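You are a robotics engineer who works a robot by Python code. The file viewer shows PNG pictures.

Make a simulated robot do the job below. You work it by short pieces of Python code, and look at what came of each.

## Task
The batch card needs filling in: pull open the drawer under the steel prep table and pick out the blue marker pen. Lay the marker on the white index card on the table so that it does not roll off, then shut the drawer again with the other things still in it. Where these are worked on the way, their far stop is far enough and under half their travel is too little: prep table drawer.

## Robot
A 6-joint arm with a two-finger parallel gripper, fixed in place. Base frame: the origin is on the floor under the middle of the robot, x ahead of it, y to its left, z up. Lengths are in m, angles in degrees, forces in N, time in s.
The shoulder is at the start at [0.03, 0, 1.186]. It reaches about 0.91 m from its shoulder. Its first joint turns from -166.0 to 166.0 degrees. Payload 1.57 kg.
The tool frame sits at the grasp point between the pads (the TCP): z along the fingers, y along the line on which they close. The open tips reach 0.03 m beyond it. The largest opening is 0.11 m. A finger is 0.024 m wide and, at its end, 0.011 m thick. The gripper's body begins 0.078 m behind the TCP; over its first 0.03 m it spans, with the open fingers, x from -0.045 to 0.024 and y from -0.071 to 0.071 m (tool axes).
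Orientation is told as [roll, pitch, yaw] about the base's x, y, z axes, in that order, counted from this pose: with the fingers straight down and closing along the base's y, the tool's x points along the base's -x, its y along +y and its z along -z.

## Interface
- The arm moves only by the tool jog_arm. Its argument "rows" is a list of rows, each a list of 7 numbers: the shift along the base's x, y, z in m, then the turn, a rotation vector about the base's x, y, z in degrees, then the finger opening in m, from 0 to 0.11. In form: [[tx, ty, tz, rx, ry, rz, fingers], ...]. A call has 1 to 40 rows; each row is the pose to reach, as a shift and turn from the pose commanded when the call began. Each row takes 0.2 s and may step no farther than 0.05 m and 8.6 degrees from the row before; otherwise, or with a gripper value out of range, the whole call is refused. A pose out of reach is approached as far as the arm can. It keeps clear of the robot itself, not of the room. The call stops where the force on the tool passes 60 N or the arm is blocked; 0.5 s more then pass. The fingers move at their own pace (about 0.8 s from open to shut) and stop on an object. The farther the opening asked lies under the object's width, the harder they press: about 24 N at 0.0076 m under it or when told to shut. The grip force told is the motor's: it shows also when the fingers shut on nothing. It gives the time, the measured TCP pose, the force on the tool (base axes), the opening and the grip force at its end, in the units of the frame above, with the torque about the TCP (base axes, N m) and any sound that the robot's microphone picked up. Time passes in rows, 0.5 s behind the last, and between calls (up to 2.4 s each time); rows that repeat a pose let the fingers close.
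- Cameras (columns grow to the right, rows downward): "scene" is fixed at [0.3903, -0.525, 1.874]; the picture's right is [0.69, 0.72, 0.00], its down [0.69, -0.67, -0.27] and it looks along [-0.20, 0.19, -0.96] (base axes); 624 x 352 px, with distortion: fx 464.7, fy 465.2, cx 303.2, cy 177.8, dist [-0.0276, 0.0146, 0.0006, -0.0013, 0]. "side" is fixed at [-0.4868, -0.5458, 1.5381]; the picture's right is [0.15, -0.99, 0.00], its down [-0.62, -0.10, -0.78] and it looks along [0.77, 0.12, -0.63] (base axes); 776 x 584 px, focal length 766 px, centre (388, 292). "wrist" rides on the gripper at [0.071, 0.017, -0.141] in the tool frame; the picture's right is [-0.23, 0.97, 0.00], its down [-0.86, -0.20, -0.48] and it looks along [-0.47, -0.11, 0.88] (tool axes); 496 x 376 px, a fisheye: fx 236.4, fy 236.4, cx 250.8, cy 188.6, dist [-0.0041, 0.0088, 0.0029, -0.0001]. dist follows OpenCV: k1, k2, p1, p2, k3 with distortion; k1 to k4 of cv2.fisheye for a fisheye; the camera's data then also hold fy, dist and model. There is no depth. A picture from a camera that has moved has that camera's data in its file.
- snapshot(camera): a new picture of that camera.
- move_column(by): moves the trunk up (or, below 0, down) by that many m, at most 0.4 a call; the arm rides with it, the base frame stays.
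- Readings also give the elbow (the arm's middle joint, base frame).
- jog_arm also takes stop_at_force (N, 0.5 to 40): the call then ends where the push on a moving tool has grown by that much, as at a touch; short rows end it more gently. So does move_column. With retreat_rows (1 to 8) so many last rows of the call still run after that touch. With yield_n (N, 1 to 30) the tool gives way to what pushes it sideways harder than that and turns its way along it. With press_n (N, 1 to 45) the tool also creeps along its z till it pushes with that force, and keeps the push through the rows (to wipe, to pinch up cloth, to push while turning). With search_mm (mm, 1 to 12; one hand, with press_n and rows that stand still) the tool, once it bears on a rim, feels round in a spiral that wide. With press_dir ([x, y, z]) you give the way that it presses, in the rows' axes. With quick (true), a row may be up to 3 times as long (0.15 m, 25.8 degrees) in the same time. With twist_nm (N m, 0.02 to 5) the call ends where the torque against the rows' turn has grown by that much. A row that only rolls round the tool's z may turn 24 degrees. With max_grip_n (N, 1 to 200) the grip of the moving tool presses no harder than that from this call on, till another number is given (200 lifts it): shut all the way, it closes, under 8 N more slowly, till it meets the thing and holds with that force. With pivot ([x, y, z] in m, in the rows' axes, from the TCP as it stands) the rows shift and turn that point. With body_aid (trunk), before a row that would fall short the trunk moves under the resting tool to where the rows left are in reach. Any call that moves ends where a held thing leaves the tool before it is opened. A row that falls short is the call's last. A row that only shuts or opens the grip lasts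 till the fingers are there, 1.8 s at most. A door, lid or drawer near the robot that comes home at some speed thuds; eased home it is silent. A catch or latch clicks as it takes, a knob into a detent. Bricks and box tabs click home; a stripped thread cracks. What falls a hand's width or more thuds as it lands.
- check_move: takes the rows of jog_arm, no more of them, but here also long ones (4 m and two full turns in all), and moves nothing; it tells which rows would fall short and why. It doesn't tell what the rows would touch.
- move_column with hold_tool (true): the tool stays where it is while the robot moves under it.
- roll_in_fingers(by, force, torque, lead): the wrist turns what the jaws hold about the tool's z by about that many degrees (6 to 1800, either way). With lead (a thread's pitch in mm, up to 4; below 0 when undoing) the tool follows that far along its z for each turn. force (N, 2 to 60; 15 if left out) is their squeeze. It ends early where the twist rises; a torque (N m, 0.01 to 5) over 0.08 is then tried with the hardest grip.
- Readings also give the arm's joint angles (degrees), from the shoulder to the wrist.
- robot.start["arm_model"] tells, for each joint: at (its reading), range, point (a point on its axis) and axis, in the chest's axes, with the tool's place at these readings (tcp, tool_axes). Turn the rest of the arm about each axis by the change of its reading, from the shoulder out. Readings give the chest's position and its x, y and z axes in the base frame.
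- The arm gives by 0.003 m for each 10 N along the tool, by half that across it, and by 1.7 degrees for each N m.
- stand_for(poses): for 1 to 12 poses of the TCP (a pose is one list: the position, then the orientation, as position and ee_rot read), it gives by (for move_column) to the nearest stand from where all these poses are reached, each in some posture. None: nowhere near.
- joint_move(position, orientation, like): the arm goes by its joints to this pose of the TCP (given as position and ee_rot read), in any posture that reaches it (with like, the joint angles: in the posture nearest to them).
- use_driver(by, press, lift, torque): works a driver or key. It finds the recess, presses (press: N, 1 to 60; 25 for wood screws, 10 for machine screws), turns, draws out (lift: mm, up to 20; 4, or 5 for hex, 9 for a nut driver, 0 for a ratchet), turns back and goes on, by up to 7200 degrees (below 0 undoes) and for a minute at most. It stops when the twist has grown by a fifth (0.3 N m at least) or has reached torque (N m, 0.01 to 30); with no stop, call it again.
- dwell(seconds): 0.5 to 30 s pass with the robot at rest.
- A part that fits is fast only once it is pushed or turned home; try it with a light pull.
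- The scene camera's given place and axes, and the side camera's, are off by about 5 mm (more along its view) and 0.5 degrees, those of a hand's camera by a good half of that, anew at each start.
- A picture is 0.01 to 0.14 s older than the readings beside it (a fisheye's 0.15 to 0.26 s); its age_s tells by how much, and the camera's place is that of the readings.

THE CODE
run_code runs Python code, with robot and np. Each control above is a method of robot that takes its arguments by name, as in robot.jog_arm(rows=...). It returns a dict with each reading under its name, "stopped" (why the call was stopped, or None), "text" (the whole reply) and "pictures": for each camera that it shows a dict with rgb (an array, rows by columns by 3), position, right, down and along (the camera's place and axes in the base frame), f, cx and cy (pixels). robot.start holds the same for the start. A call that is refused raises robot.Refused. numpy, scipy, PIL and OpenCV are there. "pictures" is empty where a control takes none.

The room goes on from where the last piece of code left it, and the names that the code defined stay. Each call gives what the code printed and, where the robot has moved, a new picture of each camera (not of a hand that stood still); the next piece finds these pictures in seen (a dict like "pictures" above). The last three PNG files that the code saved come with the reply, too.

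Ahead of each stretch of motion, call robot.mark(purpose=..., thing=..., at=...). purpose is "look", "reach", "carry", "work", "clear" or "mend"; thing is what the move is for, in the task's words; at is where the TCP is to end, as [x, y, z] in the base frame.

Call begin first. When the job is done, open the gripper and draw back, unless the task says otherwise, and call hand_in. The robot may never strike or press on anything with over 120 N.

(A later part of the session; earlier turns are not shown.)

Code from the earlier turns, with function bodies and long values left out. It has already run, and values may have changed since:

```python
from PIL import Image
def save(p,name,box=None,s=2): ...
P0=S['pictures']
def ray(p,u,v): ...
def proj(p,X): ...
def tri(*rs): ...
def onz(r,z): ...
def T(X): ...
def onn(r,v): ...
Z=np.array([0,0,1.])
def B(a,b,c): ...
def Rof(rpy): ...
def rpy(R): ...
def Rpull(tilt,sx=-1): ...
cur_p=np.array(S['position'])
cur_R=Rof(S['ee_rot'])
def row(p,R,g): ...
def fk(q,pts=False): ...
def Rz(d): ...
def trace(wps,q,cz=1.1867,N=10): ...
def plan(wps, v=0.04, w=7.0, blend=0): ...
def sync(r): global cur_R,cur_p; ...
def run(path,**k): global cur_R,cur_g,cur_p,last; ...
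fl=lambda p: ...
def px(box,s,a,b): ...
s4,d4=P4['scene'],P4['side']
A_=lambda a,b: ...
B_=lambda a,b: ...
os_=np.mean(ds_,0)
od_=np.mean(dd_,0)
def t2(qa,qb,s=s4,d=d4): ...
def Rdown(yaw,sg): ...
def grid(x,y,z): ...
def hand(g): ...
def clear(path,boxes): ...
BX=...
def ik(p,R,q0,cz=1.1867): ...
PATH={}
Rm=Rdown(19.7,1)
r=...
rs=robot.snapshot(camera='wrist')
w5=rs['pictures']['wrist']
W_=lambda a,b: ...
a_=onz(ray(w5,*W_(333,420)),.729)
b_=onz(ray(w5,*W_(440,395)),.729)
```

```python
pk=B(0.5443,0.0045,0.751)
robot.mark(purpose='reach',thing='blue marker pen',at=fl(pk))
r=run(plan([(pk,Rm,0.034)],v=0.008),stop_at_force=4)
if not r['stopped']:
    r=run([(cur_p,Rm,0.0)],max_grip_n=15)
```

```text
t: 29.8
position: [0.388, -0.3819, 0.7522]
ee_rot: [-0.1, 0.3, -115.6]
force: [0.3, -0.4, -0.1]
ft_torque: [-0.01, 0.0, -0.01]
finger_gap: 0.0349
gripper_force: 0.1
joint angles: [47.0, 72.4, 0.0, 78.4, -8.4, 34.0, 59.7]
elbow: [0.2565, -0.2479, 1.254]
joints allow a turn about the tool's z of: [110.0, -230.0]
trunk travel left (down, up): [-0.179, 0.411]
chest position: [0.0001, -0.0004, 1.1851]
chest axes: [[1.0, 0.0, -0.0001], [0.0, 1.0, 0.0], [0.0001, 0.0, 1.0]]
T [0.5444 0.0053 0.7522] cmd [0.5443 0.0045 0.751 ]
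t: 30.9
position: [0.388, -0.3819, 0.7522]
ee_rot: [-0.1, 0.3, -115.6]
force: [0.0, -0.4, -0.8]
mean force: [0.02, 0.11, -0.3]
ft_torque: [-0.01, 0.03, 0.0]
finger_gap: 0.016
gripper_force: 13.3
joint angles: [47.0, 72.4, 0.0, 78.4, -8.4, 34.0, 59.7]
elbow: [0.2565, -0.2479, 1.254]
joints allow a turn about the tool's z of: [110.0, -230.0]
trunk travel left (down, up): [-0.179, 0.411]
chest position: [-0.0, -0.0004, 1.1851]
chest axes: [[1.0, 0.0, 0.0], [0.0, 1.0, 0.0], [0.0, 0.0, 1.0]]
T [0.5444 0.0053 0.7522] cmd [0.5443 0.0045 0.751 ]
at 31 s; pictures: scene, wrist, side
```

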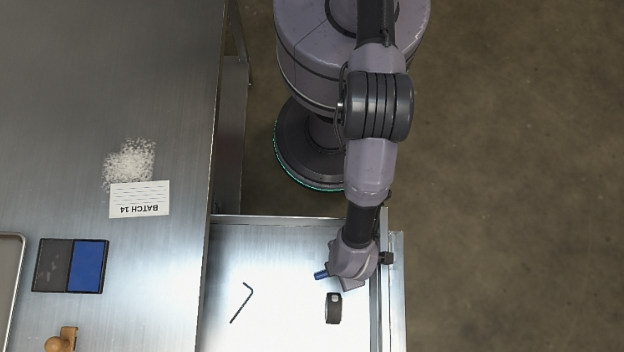

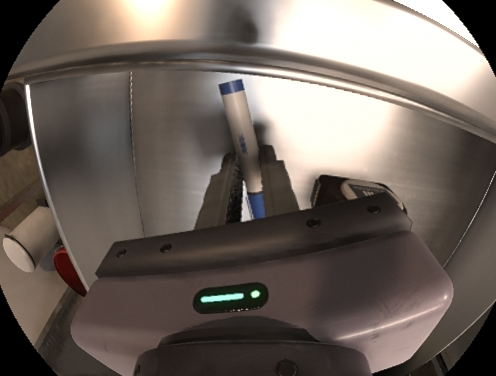

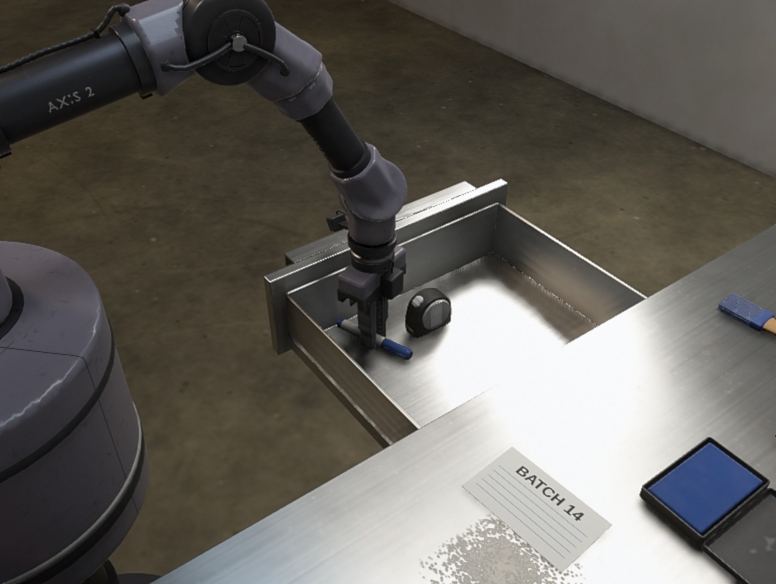

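```python
P6=dict(seen)
Rc=Rdown(17,1)
path=plan([(B(0.540,-0.018,0.85),Rm,0),(B(0.51,-0.15,0.99),Rm,0),(B(0.432,-0.415,0.99),Rc,0),(B(0.424,-0.443,0.958),Rc,0)],v=0.036,blend=1.2)
ck=robot.check_move(rows=[row(*x) for x in path]);print(len(path),clear(path,BX),ck['text'])
if 'every row' in ck['text']:
    robot.mark(purpose='carry',thing='blue marker pen',at=fl(B(0.424,-0.443,0.932)))
    r=run(path)
```

```text
20 [0.025, 0.032, 0.041, 0.05, 0.071, 0.082, 0.094, 0.11, 0.128, 0.13, 0.105, 0.079, 0.061, 0.057, 0.057, 0.057, 0.055, 0.046, 0.033, 0.025] every row is in reach
t: 35.4
position: [-0.0131, -0.6152, 0.9579]
ee_rot: [0.1, 0.0, -118.2]
force: [-0.5, 0.4, -0.2]
ft_torque: [-0.01, 0.01, 0.0]
finger_gap: 0.0159
gripper_force: 14.0
joint angles: [94.2, 61.4, 0.0, 56.5, -20.1, 73.1, 3.5]
elbow: [0.0077, -0.3177, 1.318]
joints allow a turn about the tool's z of: [160.0, -170.0]
trunk travel left (down, up): [-0.179, 0.411]
chest position: [0.0001, -0.0003, 1.1852]
chest axes: [[1.0, -0.0001, -0.0001], [0.0001, 1.0, -0.0001], [0.0001, 0.0001, 1.0]]
T [ 0.4265 -0.4435  0.9579] cmd [ 0.424 -0.443  0.958]
at 35 s; pictures: scene, wrist, side
```

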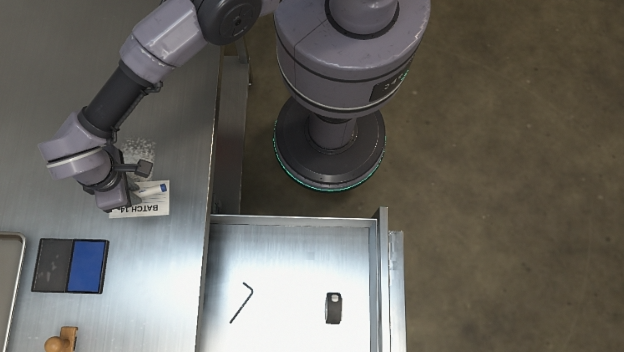

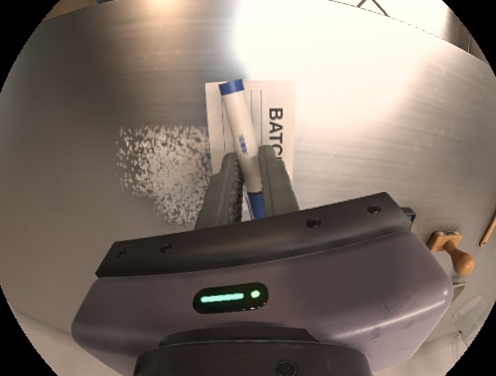

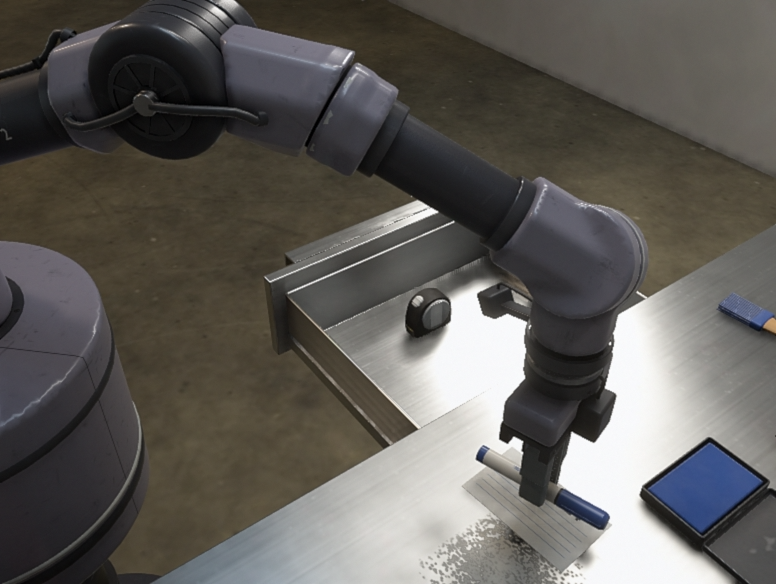

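```python
w7=seen['wrist'];d7=seen['side']
c1=T(onz(ray(w7,205.5-1,82.5),0.902));c2=T(onz(ray(w7,295.5-1,81.5),0.902));print(c1,c2,np.linalg.norm(c1-c2))
u=(c2-c1)/np.linalg.norm(c2-c1);print('centre',(c1+c2)/2+0.0635*np.array([u[1],-u[0],0]))
print('tail',T(onz(ray(w7,230,82),0.9345)),T(w7['position']))
for q_ in[(480,453),(606,522)]:print(T(onz(ray(d7,*(np.array(q_)+od_)),0.9345)))
save(d7,'a.png',(440,400,640,584),5)
```

```text
[ 0.3842 -0.3819  0.902 ] [ 0.4573 -0.3763  0.902 ] 0.07325654828443934
centre [ 0.4256 -0.4424  0.902 ]
tail [ 0.4077 -0.3794  0.9345] [ 0.4207 -0.3715  1.0987]
[ 0.4057 -0.385   0.9345]
[ 0.4461 -0.5129  0.9345]
at 35 s; pictures: a.png
```

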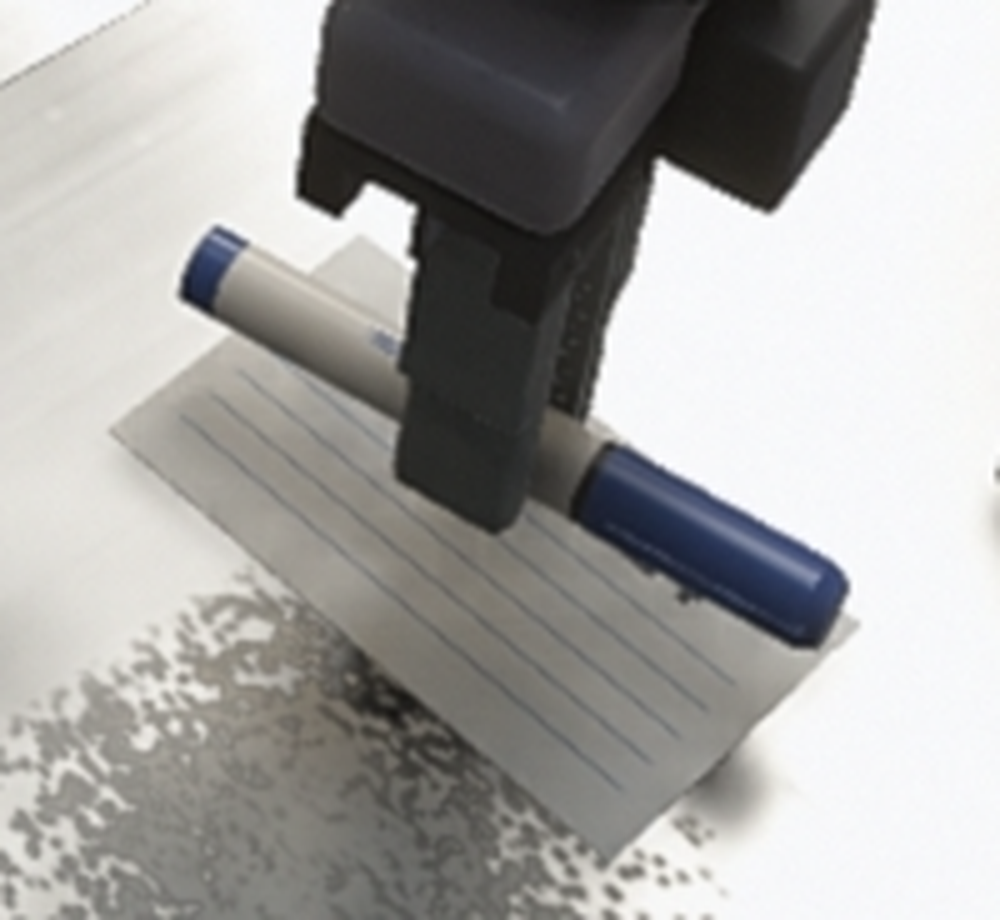

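```python
zs=[0.953,0.948,0.943,0.940]+list(np.arange(0.938,0.9229,-0.0013))
robot.mark(purpose='carry',thing='blue marker pen',at=fl(B(0.424,-0.4425,0.932)))
r=run([(B(0.424,-0.4425,z),Rc,0.0) for z in zs],stop_at_force=2.0)
```

```text
t: 37.6
position: [-0.0144, -0.6119, 0.9363]
ee_rot: [0.2, 0.0, -118.2]
force: [-0.5, -0.5, 1.2]
ft_torque: [0.01, 0.0, -0.01]
finger_gap: 0.0159
gripper_force: 13.3
joint angles: [94.2, 63.2, 0.0, 57.3, -19.1, 70.0, 4.5]
elbow: [0.003, -0.322, 1.3078]
joints allow a turn about the tool's z of: [160.0, -170.0]
trunk travel left (down, up): [-0.179, 0.411]
chest position: [-0.0, -0.0004, 1.1851]
chest axes: [[1.0, 0.0, 0.0], [0.0, 1.0, 0.0], [0.0, 0.0, 1.0]]
stopped in row 9: the force on the tool changed by as much as was asked; the commanded pose now lies on the row's line, as far along as the tool got
T [ 0.4233 -0.4421  0.9363] cmd [ 0.4233 -0.4421  0.9363]
at 38 s; pictures: scene, wrist, side
```

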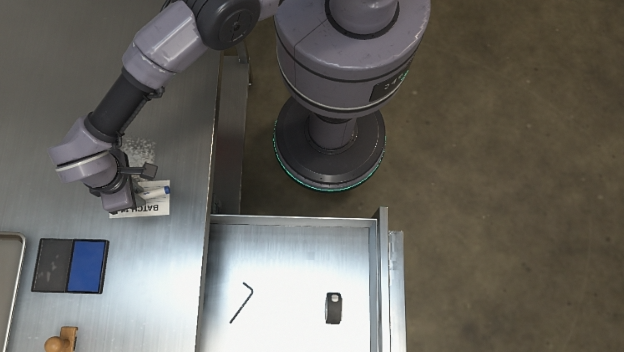

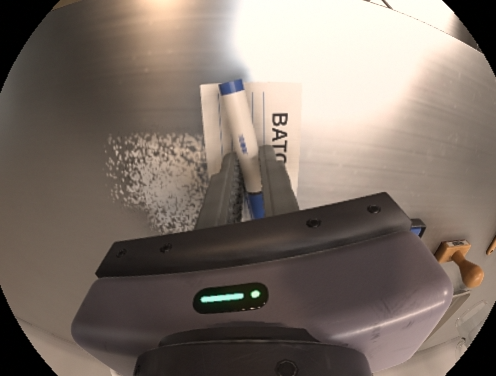

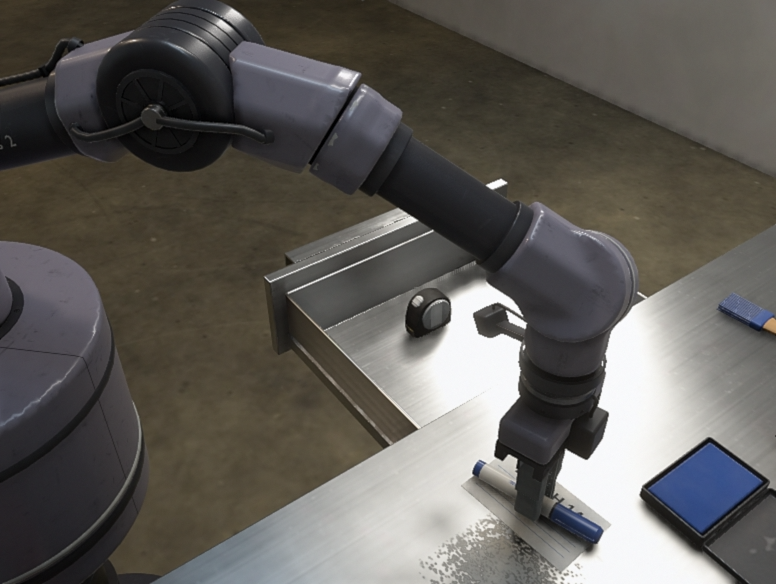

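```python
P8=dict(seen)
save(P8['side'],'a.png',(440,420,640,584),5)
r=robot.dwell(seconds=0.5);print(r['text'])
```

```text
t: 38.2
position: [-0.0144, -0.6119, 0.9363]
ee_rot: [0.2, 0.0, -118.2]
force: [-0.1, 0.3, 0.4]
mean force: [0.03, -0.16, 0.34]
ft_torque: [0.02, 0.01, -0.03]
finger_gap: 0.0159
gripper_force: 14.4
joint angles: [94.2, 63.2, 0.0, 57.3, -19.1, 70.0, 4.5]
elbow: [0.003, -0.322, 1.3078]
trunk travel left (down, up): [-0.179, 0.411]
chest position: [-0.0, -0.0004, 1.1851]
chest axes: [[1.0, 0.0, 0.0], [0.0, 1.0, 0.0], [0.0, 0.0, 1.0]]
at 38 s; pictures: scene, wrist, side, a.png
```

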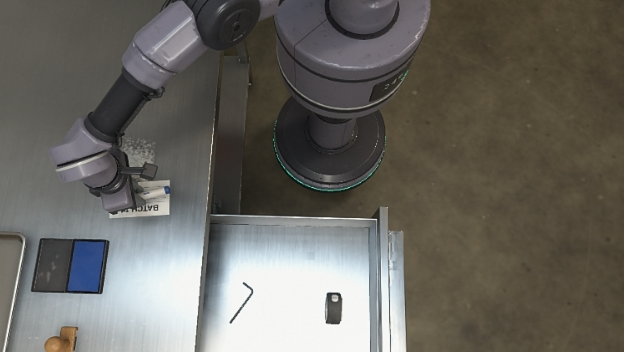

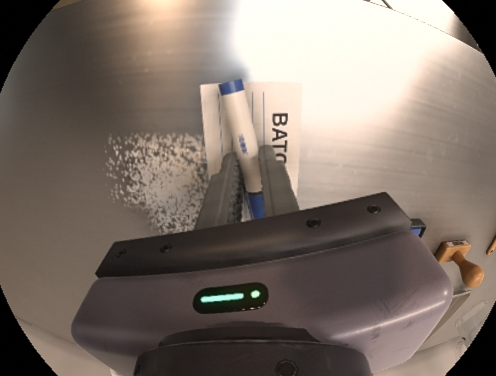

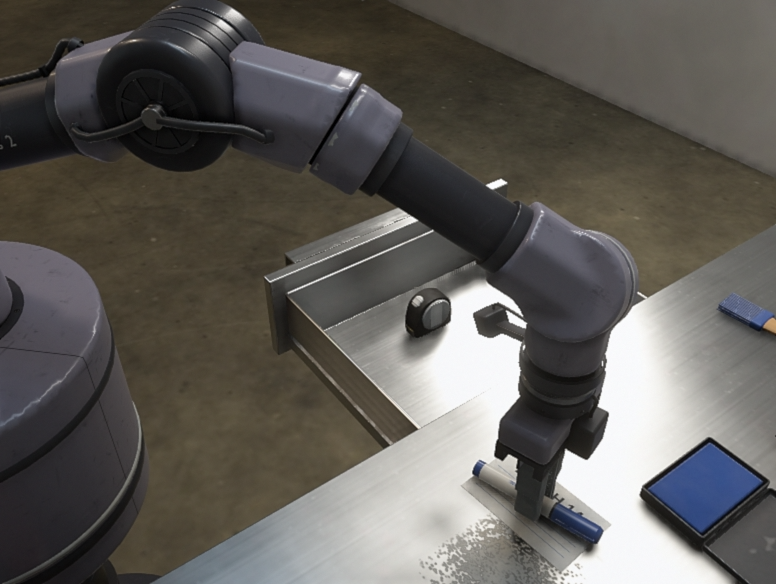

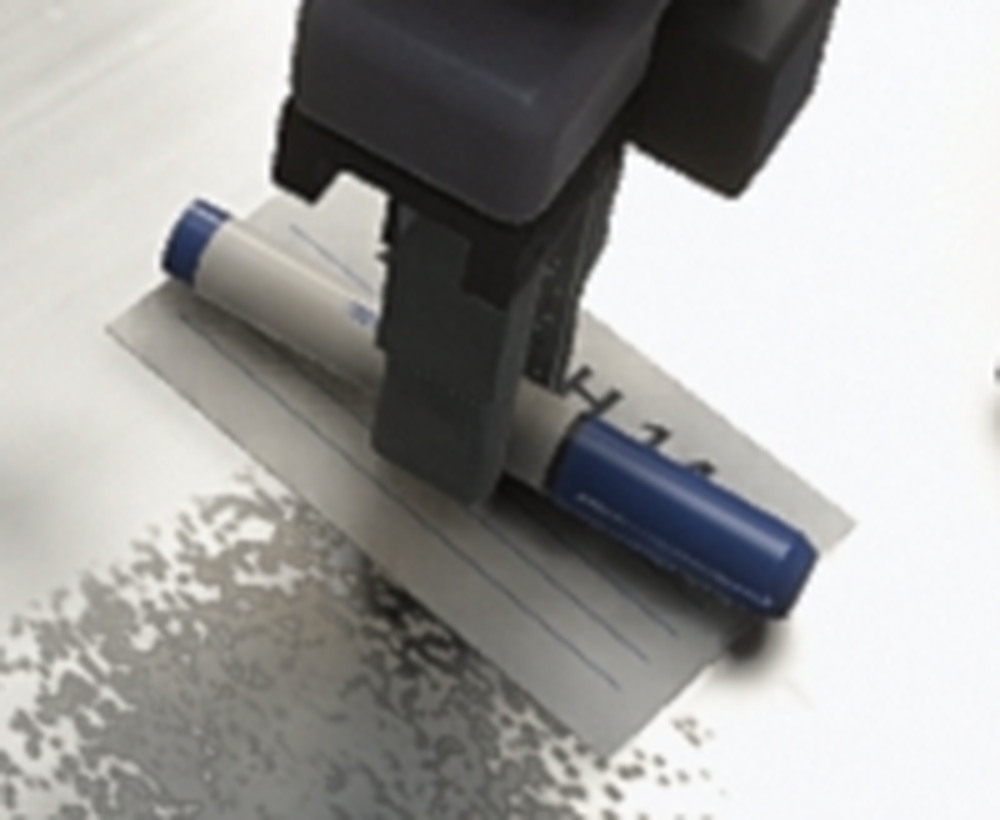

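```python
p0=cur_p.copy()
r=run([(p0-Z*d,cur_R,0.0) for d in np.arange(0.001,0.0111,0.001)],stop_at_force=3.5)
```

```text
t: 39.5
position: [-0.0143, -0.6117, 0.9363]
ee_rot: [0.2, 0.0, -118.2]
force: [-0.3, -0.5, 0.7]
ft_torque: [-0.01, 0.01, -0.01]
finger_gap: 0.0159
gripper_force: 13.5
joint angles: [94.2, 63.1, 0.0, 57.4, -19.1, 69.9, 4.6]
elbow: [0.003, -0.322, 1.3078]
joints allow a turn about the tool's z of: [160.0, -170.0]
trunk travel left (down, up): [-0.179, 0.411]
chest position: [-0.0, -0.0003, 1.1851]
chest axes: [[1.0, 0.0, 0.0], [0.0, 1.0, -0.0001], [0.0, 0.0001, 1.0]]
stopped in row 4: the force on the tool changed by as much as was asked; the commanded pose now lies on the row's line, as far along as the tool got
T [ 0.4232 -0.4419  0.9363] cmd [ 0.4232 -0.4419  0.9363]
at 40 s; pictures: scene, wrist, side
```

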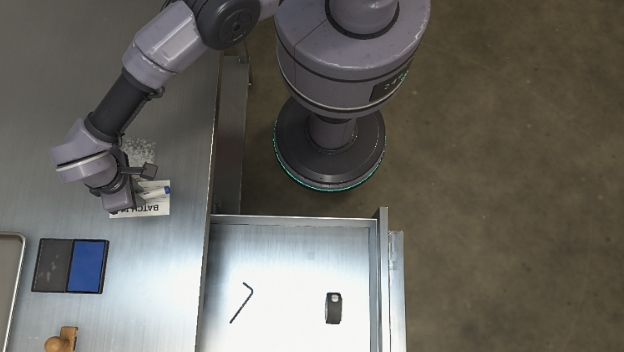

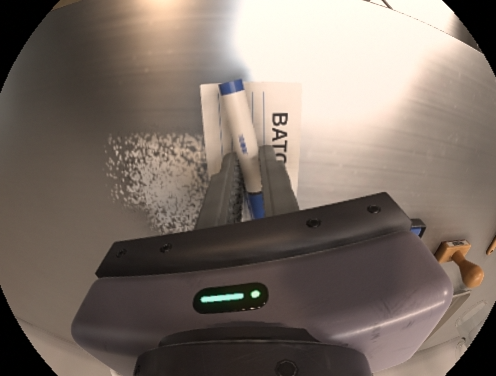

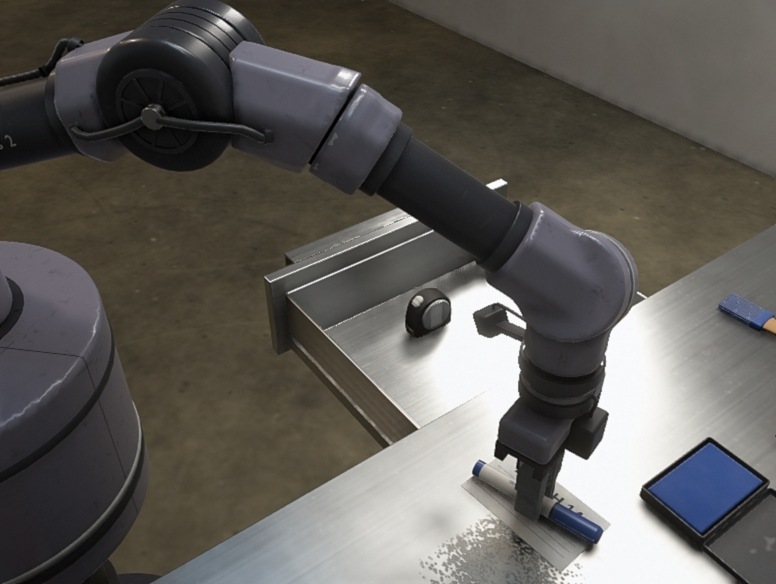

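```python
robot.mark(purpose='clear',thing='blue marker pen',at=fl(cur_p))
r=run([(cur_p,cur_R,0.03)])
```

```text
t: 40.5
position: [-0.0144, -0.6117, 0.9363]
ee_rot: [0.1, 0.0, -118.2]
force: [-0.2, -0.1, -0.7]
mean force: [0.13, 0.02, -0.22]
ft_torque: [0.02, -0.01, -0.03]
finger_gap: 0.0296
gripper_force: 0.0
joint angles: [94.2, 63.1, 0.0, 57.4, -19.1, 69.9, 4.6]
elbow: [0.003, -0.322, 1.3078]
joints allow a turn about the tool's z of: [160.0, -170.0]
trunk travel left (down, up): [-0.179, 0.411]
chest position: [-0.0, -0.0004, 1.1851]
chest axes: [[1.0, 0.0, 0.0], [0.0, 1.0, 0.0], [0.0, 0.0, 1.0]]
T [ 0.4231 -0.442   0.9363] cmd [ 0.4232 -0.4419  0.9363]
at 41 s; pictures: scene, wrist, side
```

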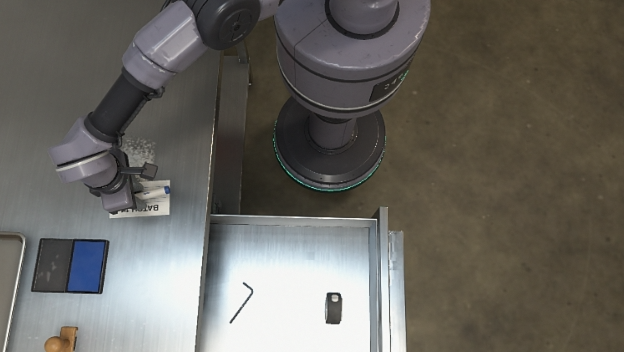

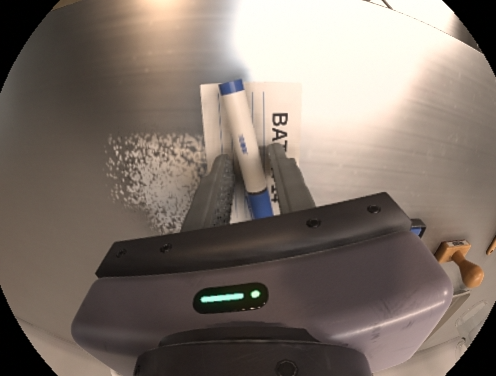

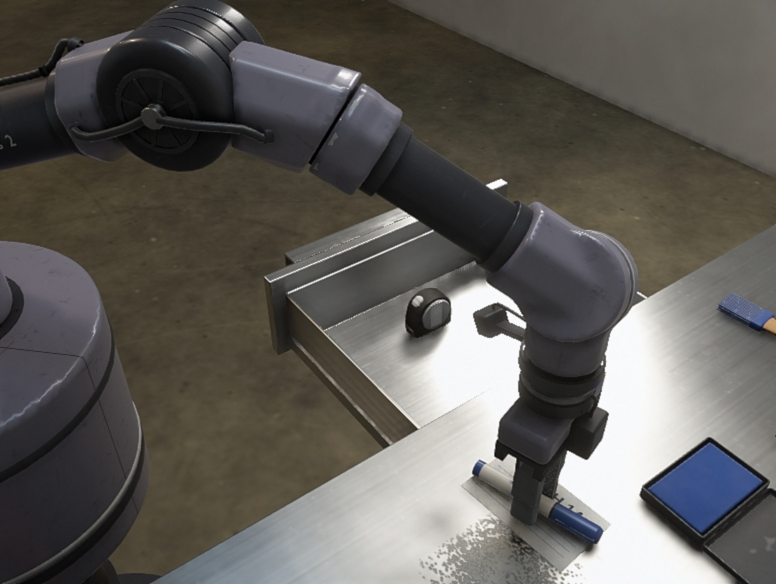

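```python
Rp=Rdown(0,1)
path=plan([(B(0.4232,-0.4419,0.995),cur_R,0.03),(B(0.58,0.165,0.945),Rp,0.03),(B(0.58,0.165,0.854),Rp,0.03)],v=0.04,blend=0.8)
ck=robot.check_move(rows=[row(*x) for x in path]+[row(B(0.58,-0.27,0.854),Rp,0.03)]);print(len(path),clear(path,BX),ck['text'])
print([T(x[0]) for x in path[:4]])
if 'every row' in ck['text']:
    robot.mark(purpose='reach',thing='prep table drawer',at=fl(path[-1][0]))
    r=run(path)
```

```text
22 [0.016, 0.04, 0.059, 0.057, 0.054, 0.051, 0.049, 0.064, 0.093, 0.119, 0.118, 0.118, 0.119, 0.104, 0.081, 0.071, 0.068, 0.067, 0.053, 0.026, 0.023, 0.023] every row is in reach
[array([ 0.4232, -0.4419,  0.9493]), array([ 0.4236, -0.4404,  0.9736]), array([ 0.4284, -0.4218,  0.9917]), array([ 0.4377, -0.3858,  0.9904])]
t: 45.4
position: [0.5258, -0.2935, 0.8529]
ee_rot: [-0.2, -0.1, -135.1]
force: [0.5, 0.0, 0.7]
ft_torque: [-0.01, -0.04, 0.0]
finger_gap: 0.0296
gripper_force: 0.1
joint angles: [30.7, 65.6, 0.0, 69.5, -13.9, 52.6, 90.5]
elbow: [0.3115, -0.1676, 1.2974]
joints allow a turn about the tool's z of: [80.0, -260.0]
trunk travel left (down, up): [-0.179, 0.411]
chest position: [-0.0001, -0.0003, 1.1852]
chest axes: [[1.0, 0.0, 0.0001], [0.0, 1.0, -0.0001], [-0.0001, 0.0001, 1.0]]
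T [0.579  0.1653 0.8529] cmd [0.58  0.165 0.854]
at 45 s; pictures: scene, wrist, side
```

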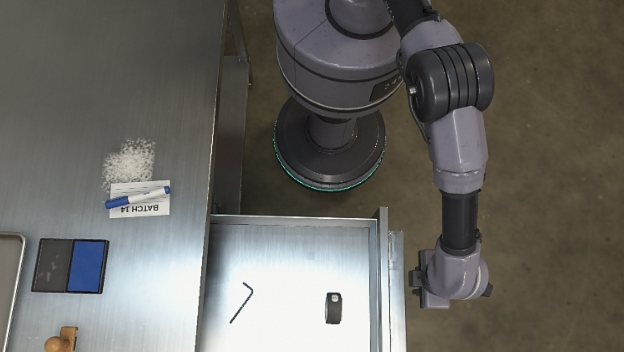

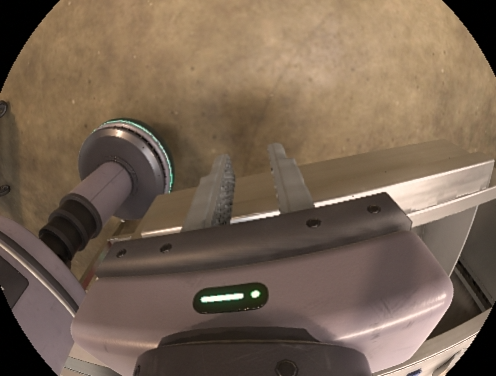

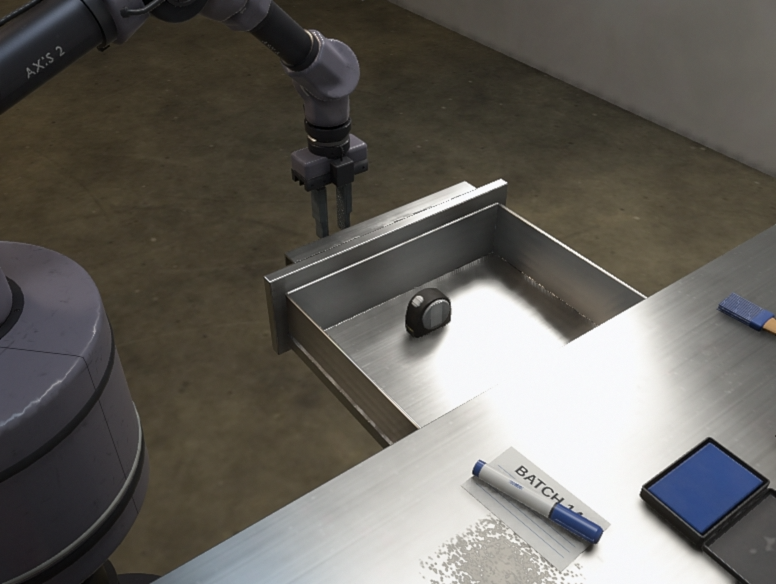

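```python
P9=dict(seen)
st=[0.005]*6+[0.008,0.011,0.014,0.017]+[0.019]*14+[0.017,0.014,0.011,0.008,0.005]
ns=0.165-np.cumsum(st);print(ns[-1])
robot.mark(purpose='work',thing='prep table drawer',at=fl(B(0.58,-0.26,0.854)))
r=run([(B(0.58,v,0.854),Rp,0.03) for v in ns])
if not r['stopped']:
    r=run([(B(0.58,v,0.854),Rp,0.03) for v in np.arange(ns[-1]-0.003,-0.276,-0.003)],stop_at_force=12)
```

```text
-0.23600000000000007
t: 51.5
position: [0.2431, -0.5768, 0.8544]
ee_rot: [-0.2, 0.0, -135.0]
force: [2.8, 1.9, 1.5]
ft_torque: [-0.05, 0.01, 0.02]
finger_gap: 0.0296
gripper_force: 0.0
joint angles: [69.7, 72.7, 0.0, 53.3, -17.2, 63.5, 48.1]
elbow: [0.1487, -0.3148, 1.2531]
joints allow a turn about the tool's z of: [120.0, -220.0]
trunk travel left (down, up): [-0.179, 0.411]
chest position: [0.0001, -0.0001, 1.1851]
chest axes: [[1.0, 0.0, -0.0001], [0.0, 1.0, -0.0002], [0.0001, 0.0002, 1.0]]
T [ 0.5802 -0.2349  0.8544] cmd [ 0.58  -0.236  0.854]
t: 54.0
position: [0.2273, -0.5923, 0.8528]
ee_rot: [-0.1, 0.2, -135.0]
force: [3.0, 3.0, -0.4]
ft_torque: [0.04, 0.01, 0.0]
finger_gap: 0.0296
gripper_force: 0.0
joint angles: [71.6, 75.0, 0.0, 48.5, -18.1, 66.7, 45.1]
elbow: [0.1374, -0.3246, 1.2429]
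joints allow a turn about the tool's z of: [120.0, -210.0]
trunk travel left (down, up): [-0.179, 0.411]
chest position: [0.0002, -0.0002, 1.1851]
chest axes: [[1.0, 0.0, -0.0002], [0.0, 1.0, -0.0002], [0.0002, 0.0002, 1.0]]
heard: click
stopped in row 10: the force on the tool changed by as much as was asked; the commanded pose now lies on the row's line, as far along as the tool got
T [ 0.58   -0.2571  0.8528] cmd [ 0.58   -0.2571  0.8528]
at 54 s; pictures: scene, wrist, side
```

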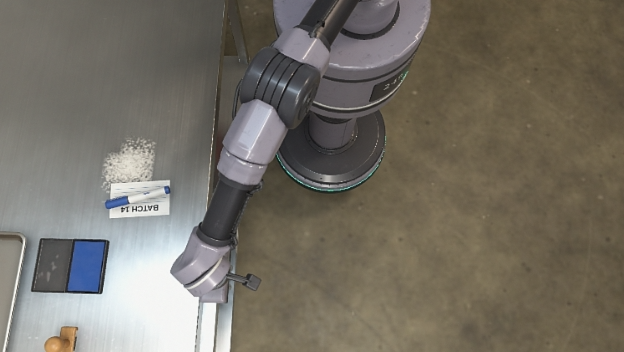

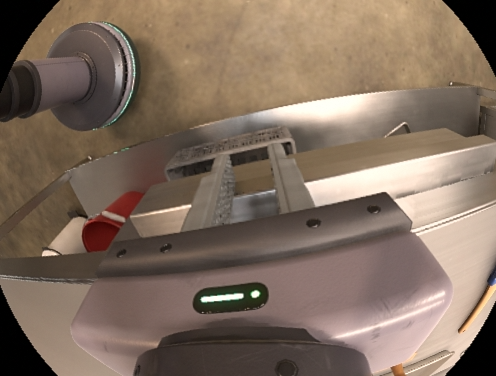

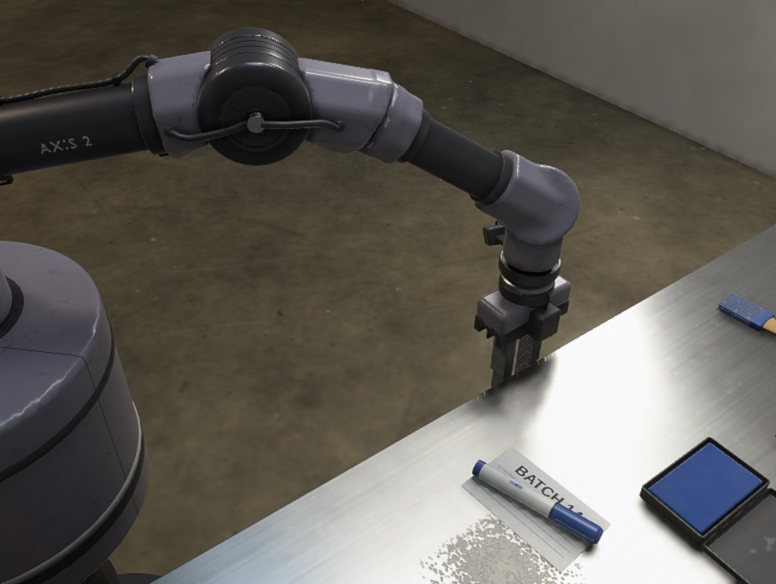

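```python
a=P0['scene']['rgb'];b=seen['scene']['rgb']
for im in(a,b): print(im[335:341,190:222].mean((0,2)).round(0))
Image.fromarray(np.hstack([a[290:352,180:240],b[290:352,180:240]]).astype(np.uint8)).resize((1200,620),Image.LANCZOS).save('a.png')
```

```text
[245. 245. 245. 245. 246. 195. 128. 186. 188. 185. 215. 241. 241. 244.
 245. 245. 245. 245. 245. 245. 245. 245. 247. 232. 133. 107. 160. 198.
 196. 198. 202. 208.]
[245. 245. 245. 246. 246. 196. 129. 187. 189. 186. 217. 241. 241. 244.
 245. 245. 245. 245. 245. 245. 245. 245. 247. 233. 134. 108. 161. 200.
 197. 200. 203. 210.]
at 54 s; pictures: a.png
```

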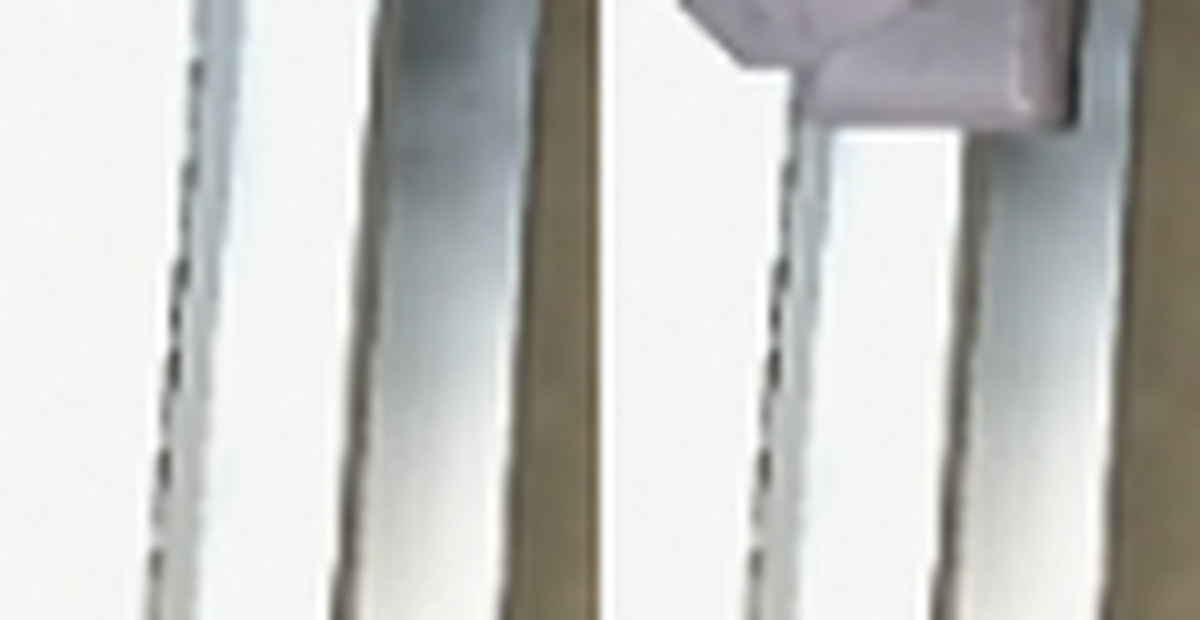

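```python
end=B(0.54,-0.13,0.98)
robot.mark(purpose='clear',thing='prep table drawer',at=fl(end))
r=run(plan([(B(0.576,-0.222,0.866),Rp,0.045),(end,Rp,0.11)],v=0.035,blend=0.7))
```

```text
t: 56.0
position: [0.2886, -0.4761, 0.979]
ee_rot: [0.2, -0.2, -135.5]
force: [0.6, 0.0, -0.4]
ft_torque: [-0.04, -0.01, -0.02]
finger_gap: 0.1101
gripper_force: 0.0
joint angles: [61.4, 46.3, 0.0, 83.3, -16.1, 58.7, 58.6]
elbow: [0.1604, -0.2405, 1.3958]
joints allow a turn about the tool's z of: [110.0, -230.0]
trunk travel left (down, up): [-0.179, 0.411]
chest position: [-0.0, -0.0005, 1.1851]
chest axes: [[1.0, 0.0, 0.0], [0.0, 1.0, 0.0001], [0.0, -0.0001, 1.0]]
T [ 0.541  -0.1316  0.979 ] cmd [ 0.54 -0.13  0.98]
at 56 s; pictures: scene, wrist, side
```

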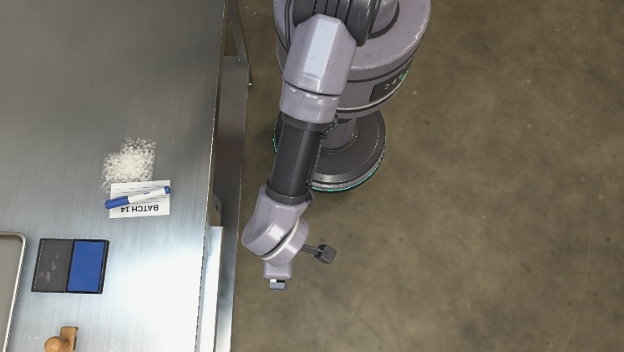

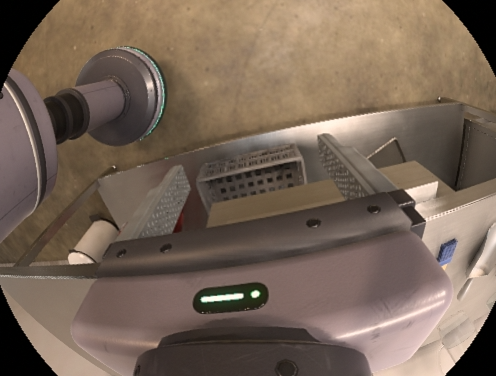

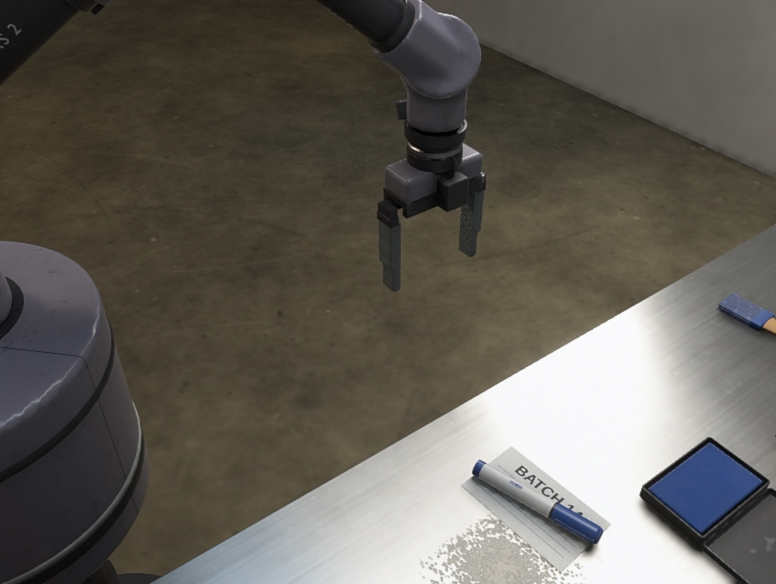

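```python
f1=robot.snapshot(camera='scene')['pictures']['scene'];f2=robot.snapshot(camera='side')['pictures']['side']
for im in(P0['scene']['rgb'],f1['rgb']): print(im[335:341,208:220].mean((0,2)).round(0))
Image.fromarray(np.hstack([P0['scene']['rgb'][120:352,0:250],f1['rgb'][120:352,0:250]]).astype(np.uint8)).resize((1500,696),Image.LANCZOS).save('a.png')
Image.fromarray(np.hstack([P9['side']['rgb'][430:584,440:640],f2['rgb'][430:584,440:640]]).astype(np.uint8)).resize((1400,539),Image.LANCZOS).save('b.png')
```

```text
[245. 245. 245. 245. 247. 232. 133. 107. 160. 198. 196. 198.]
[245. 245. 246. 245. 247. 232. 133. 105. 159. 199. 197. 200.]
at 56 s; pictures: a.png, b.png
```

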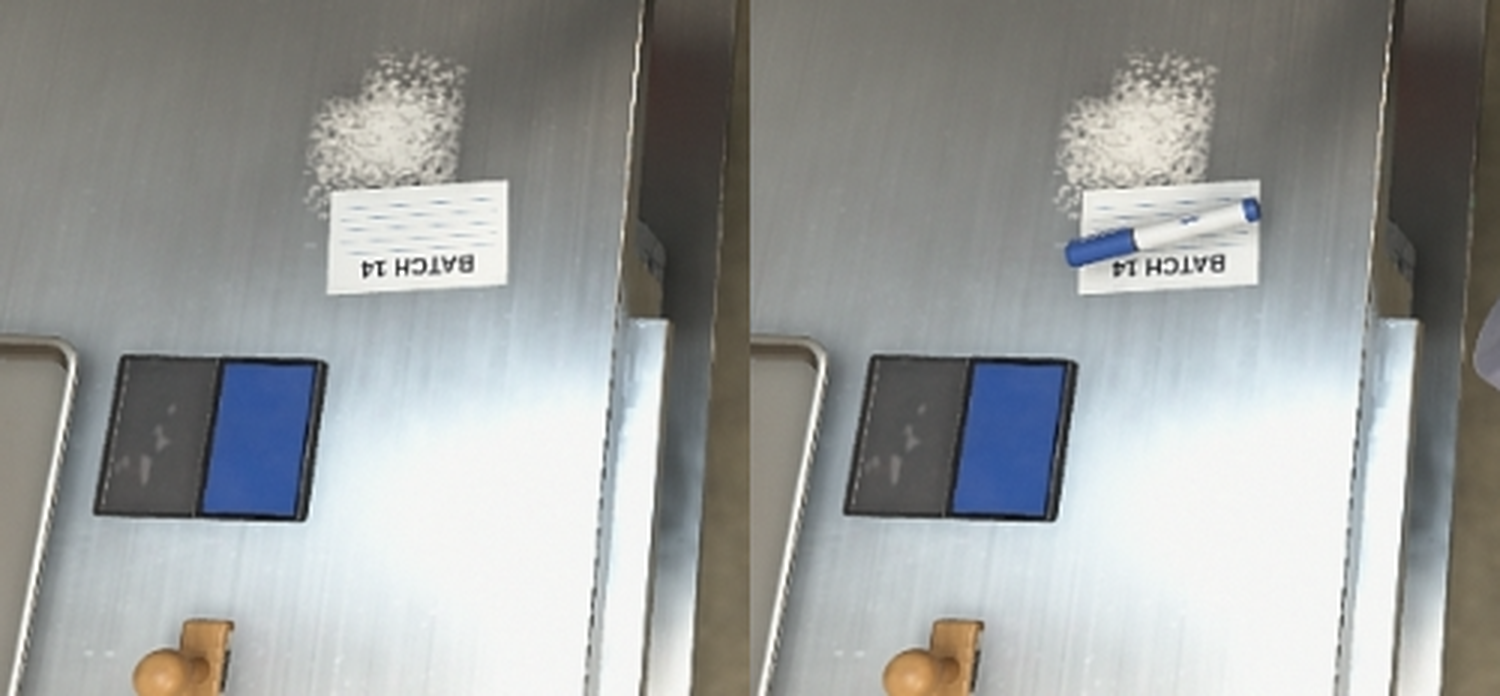

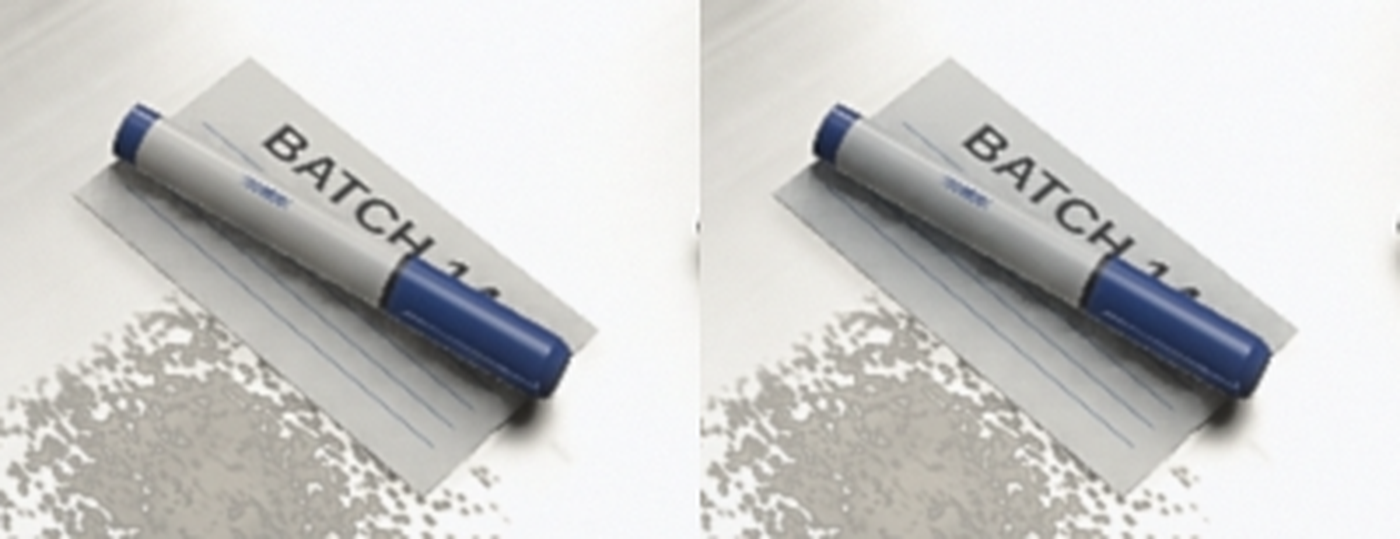

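Request:
hand_in()

```text
Handed in.
```

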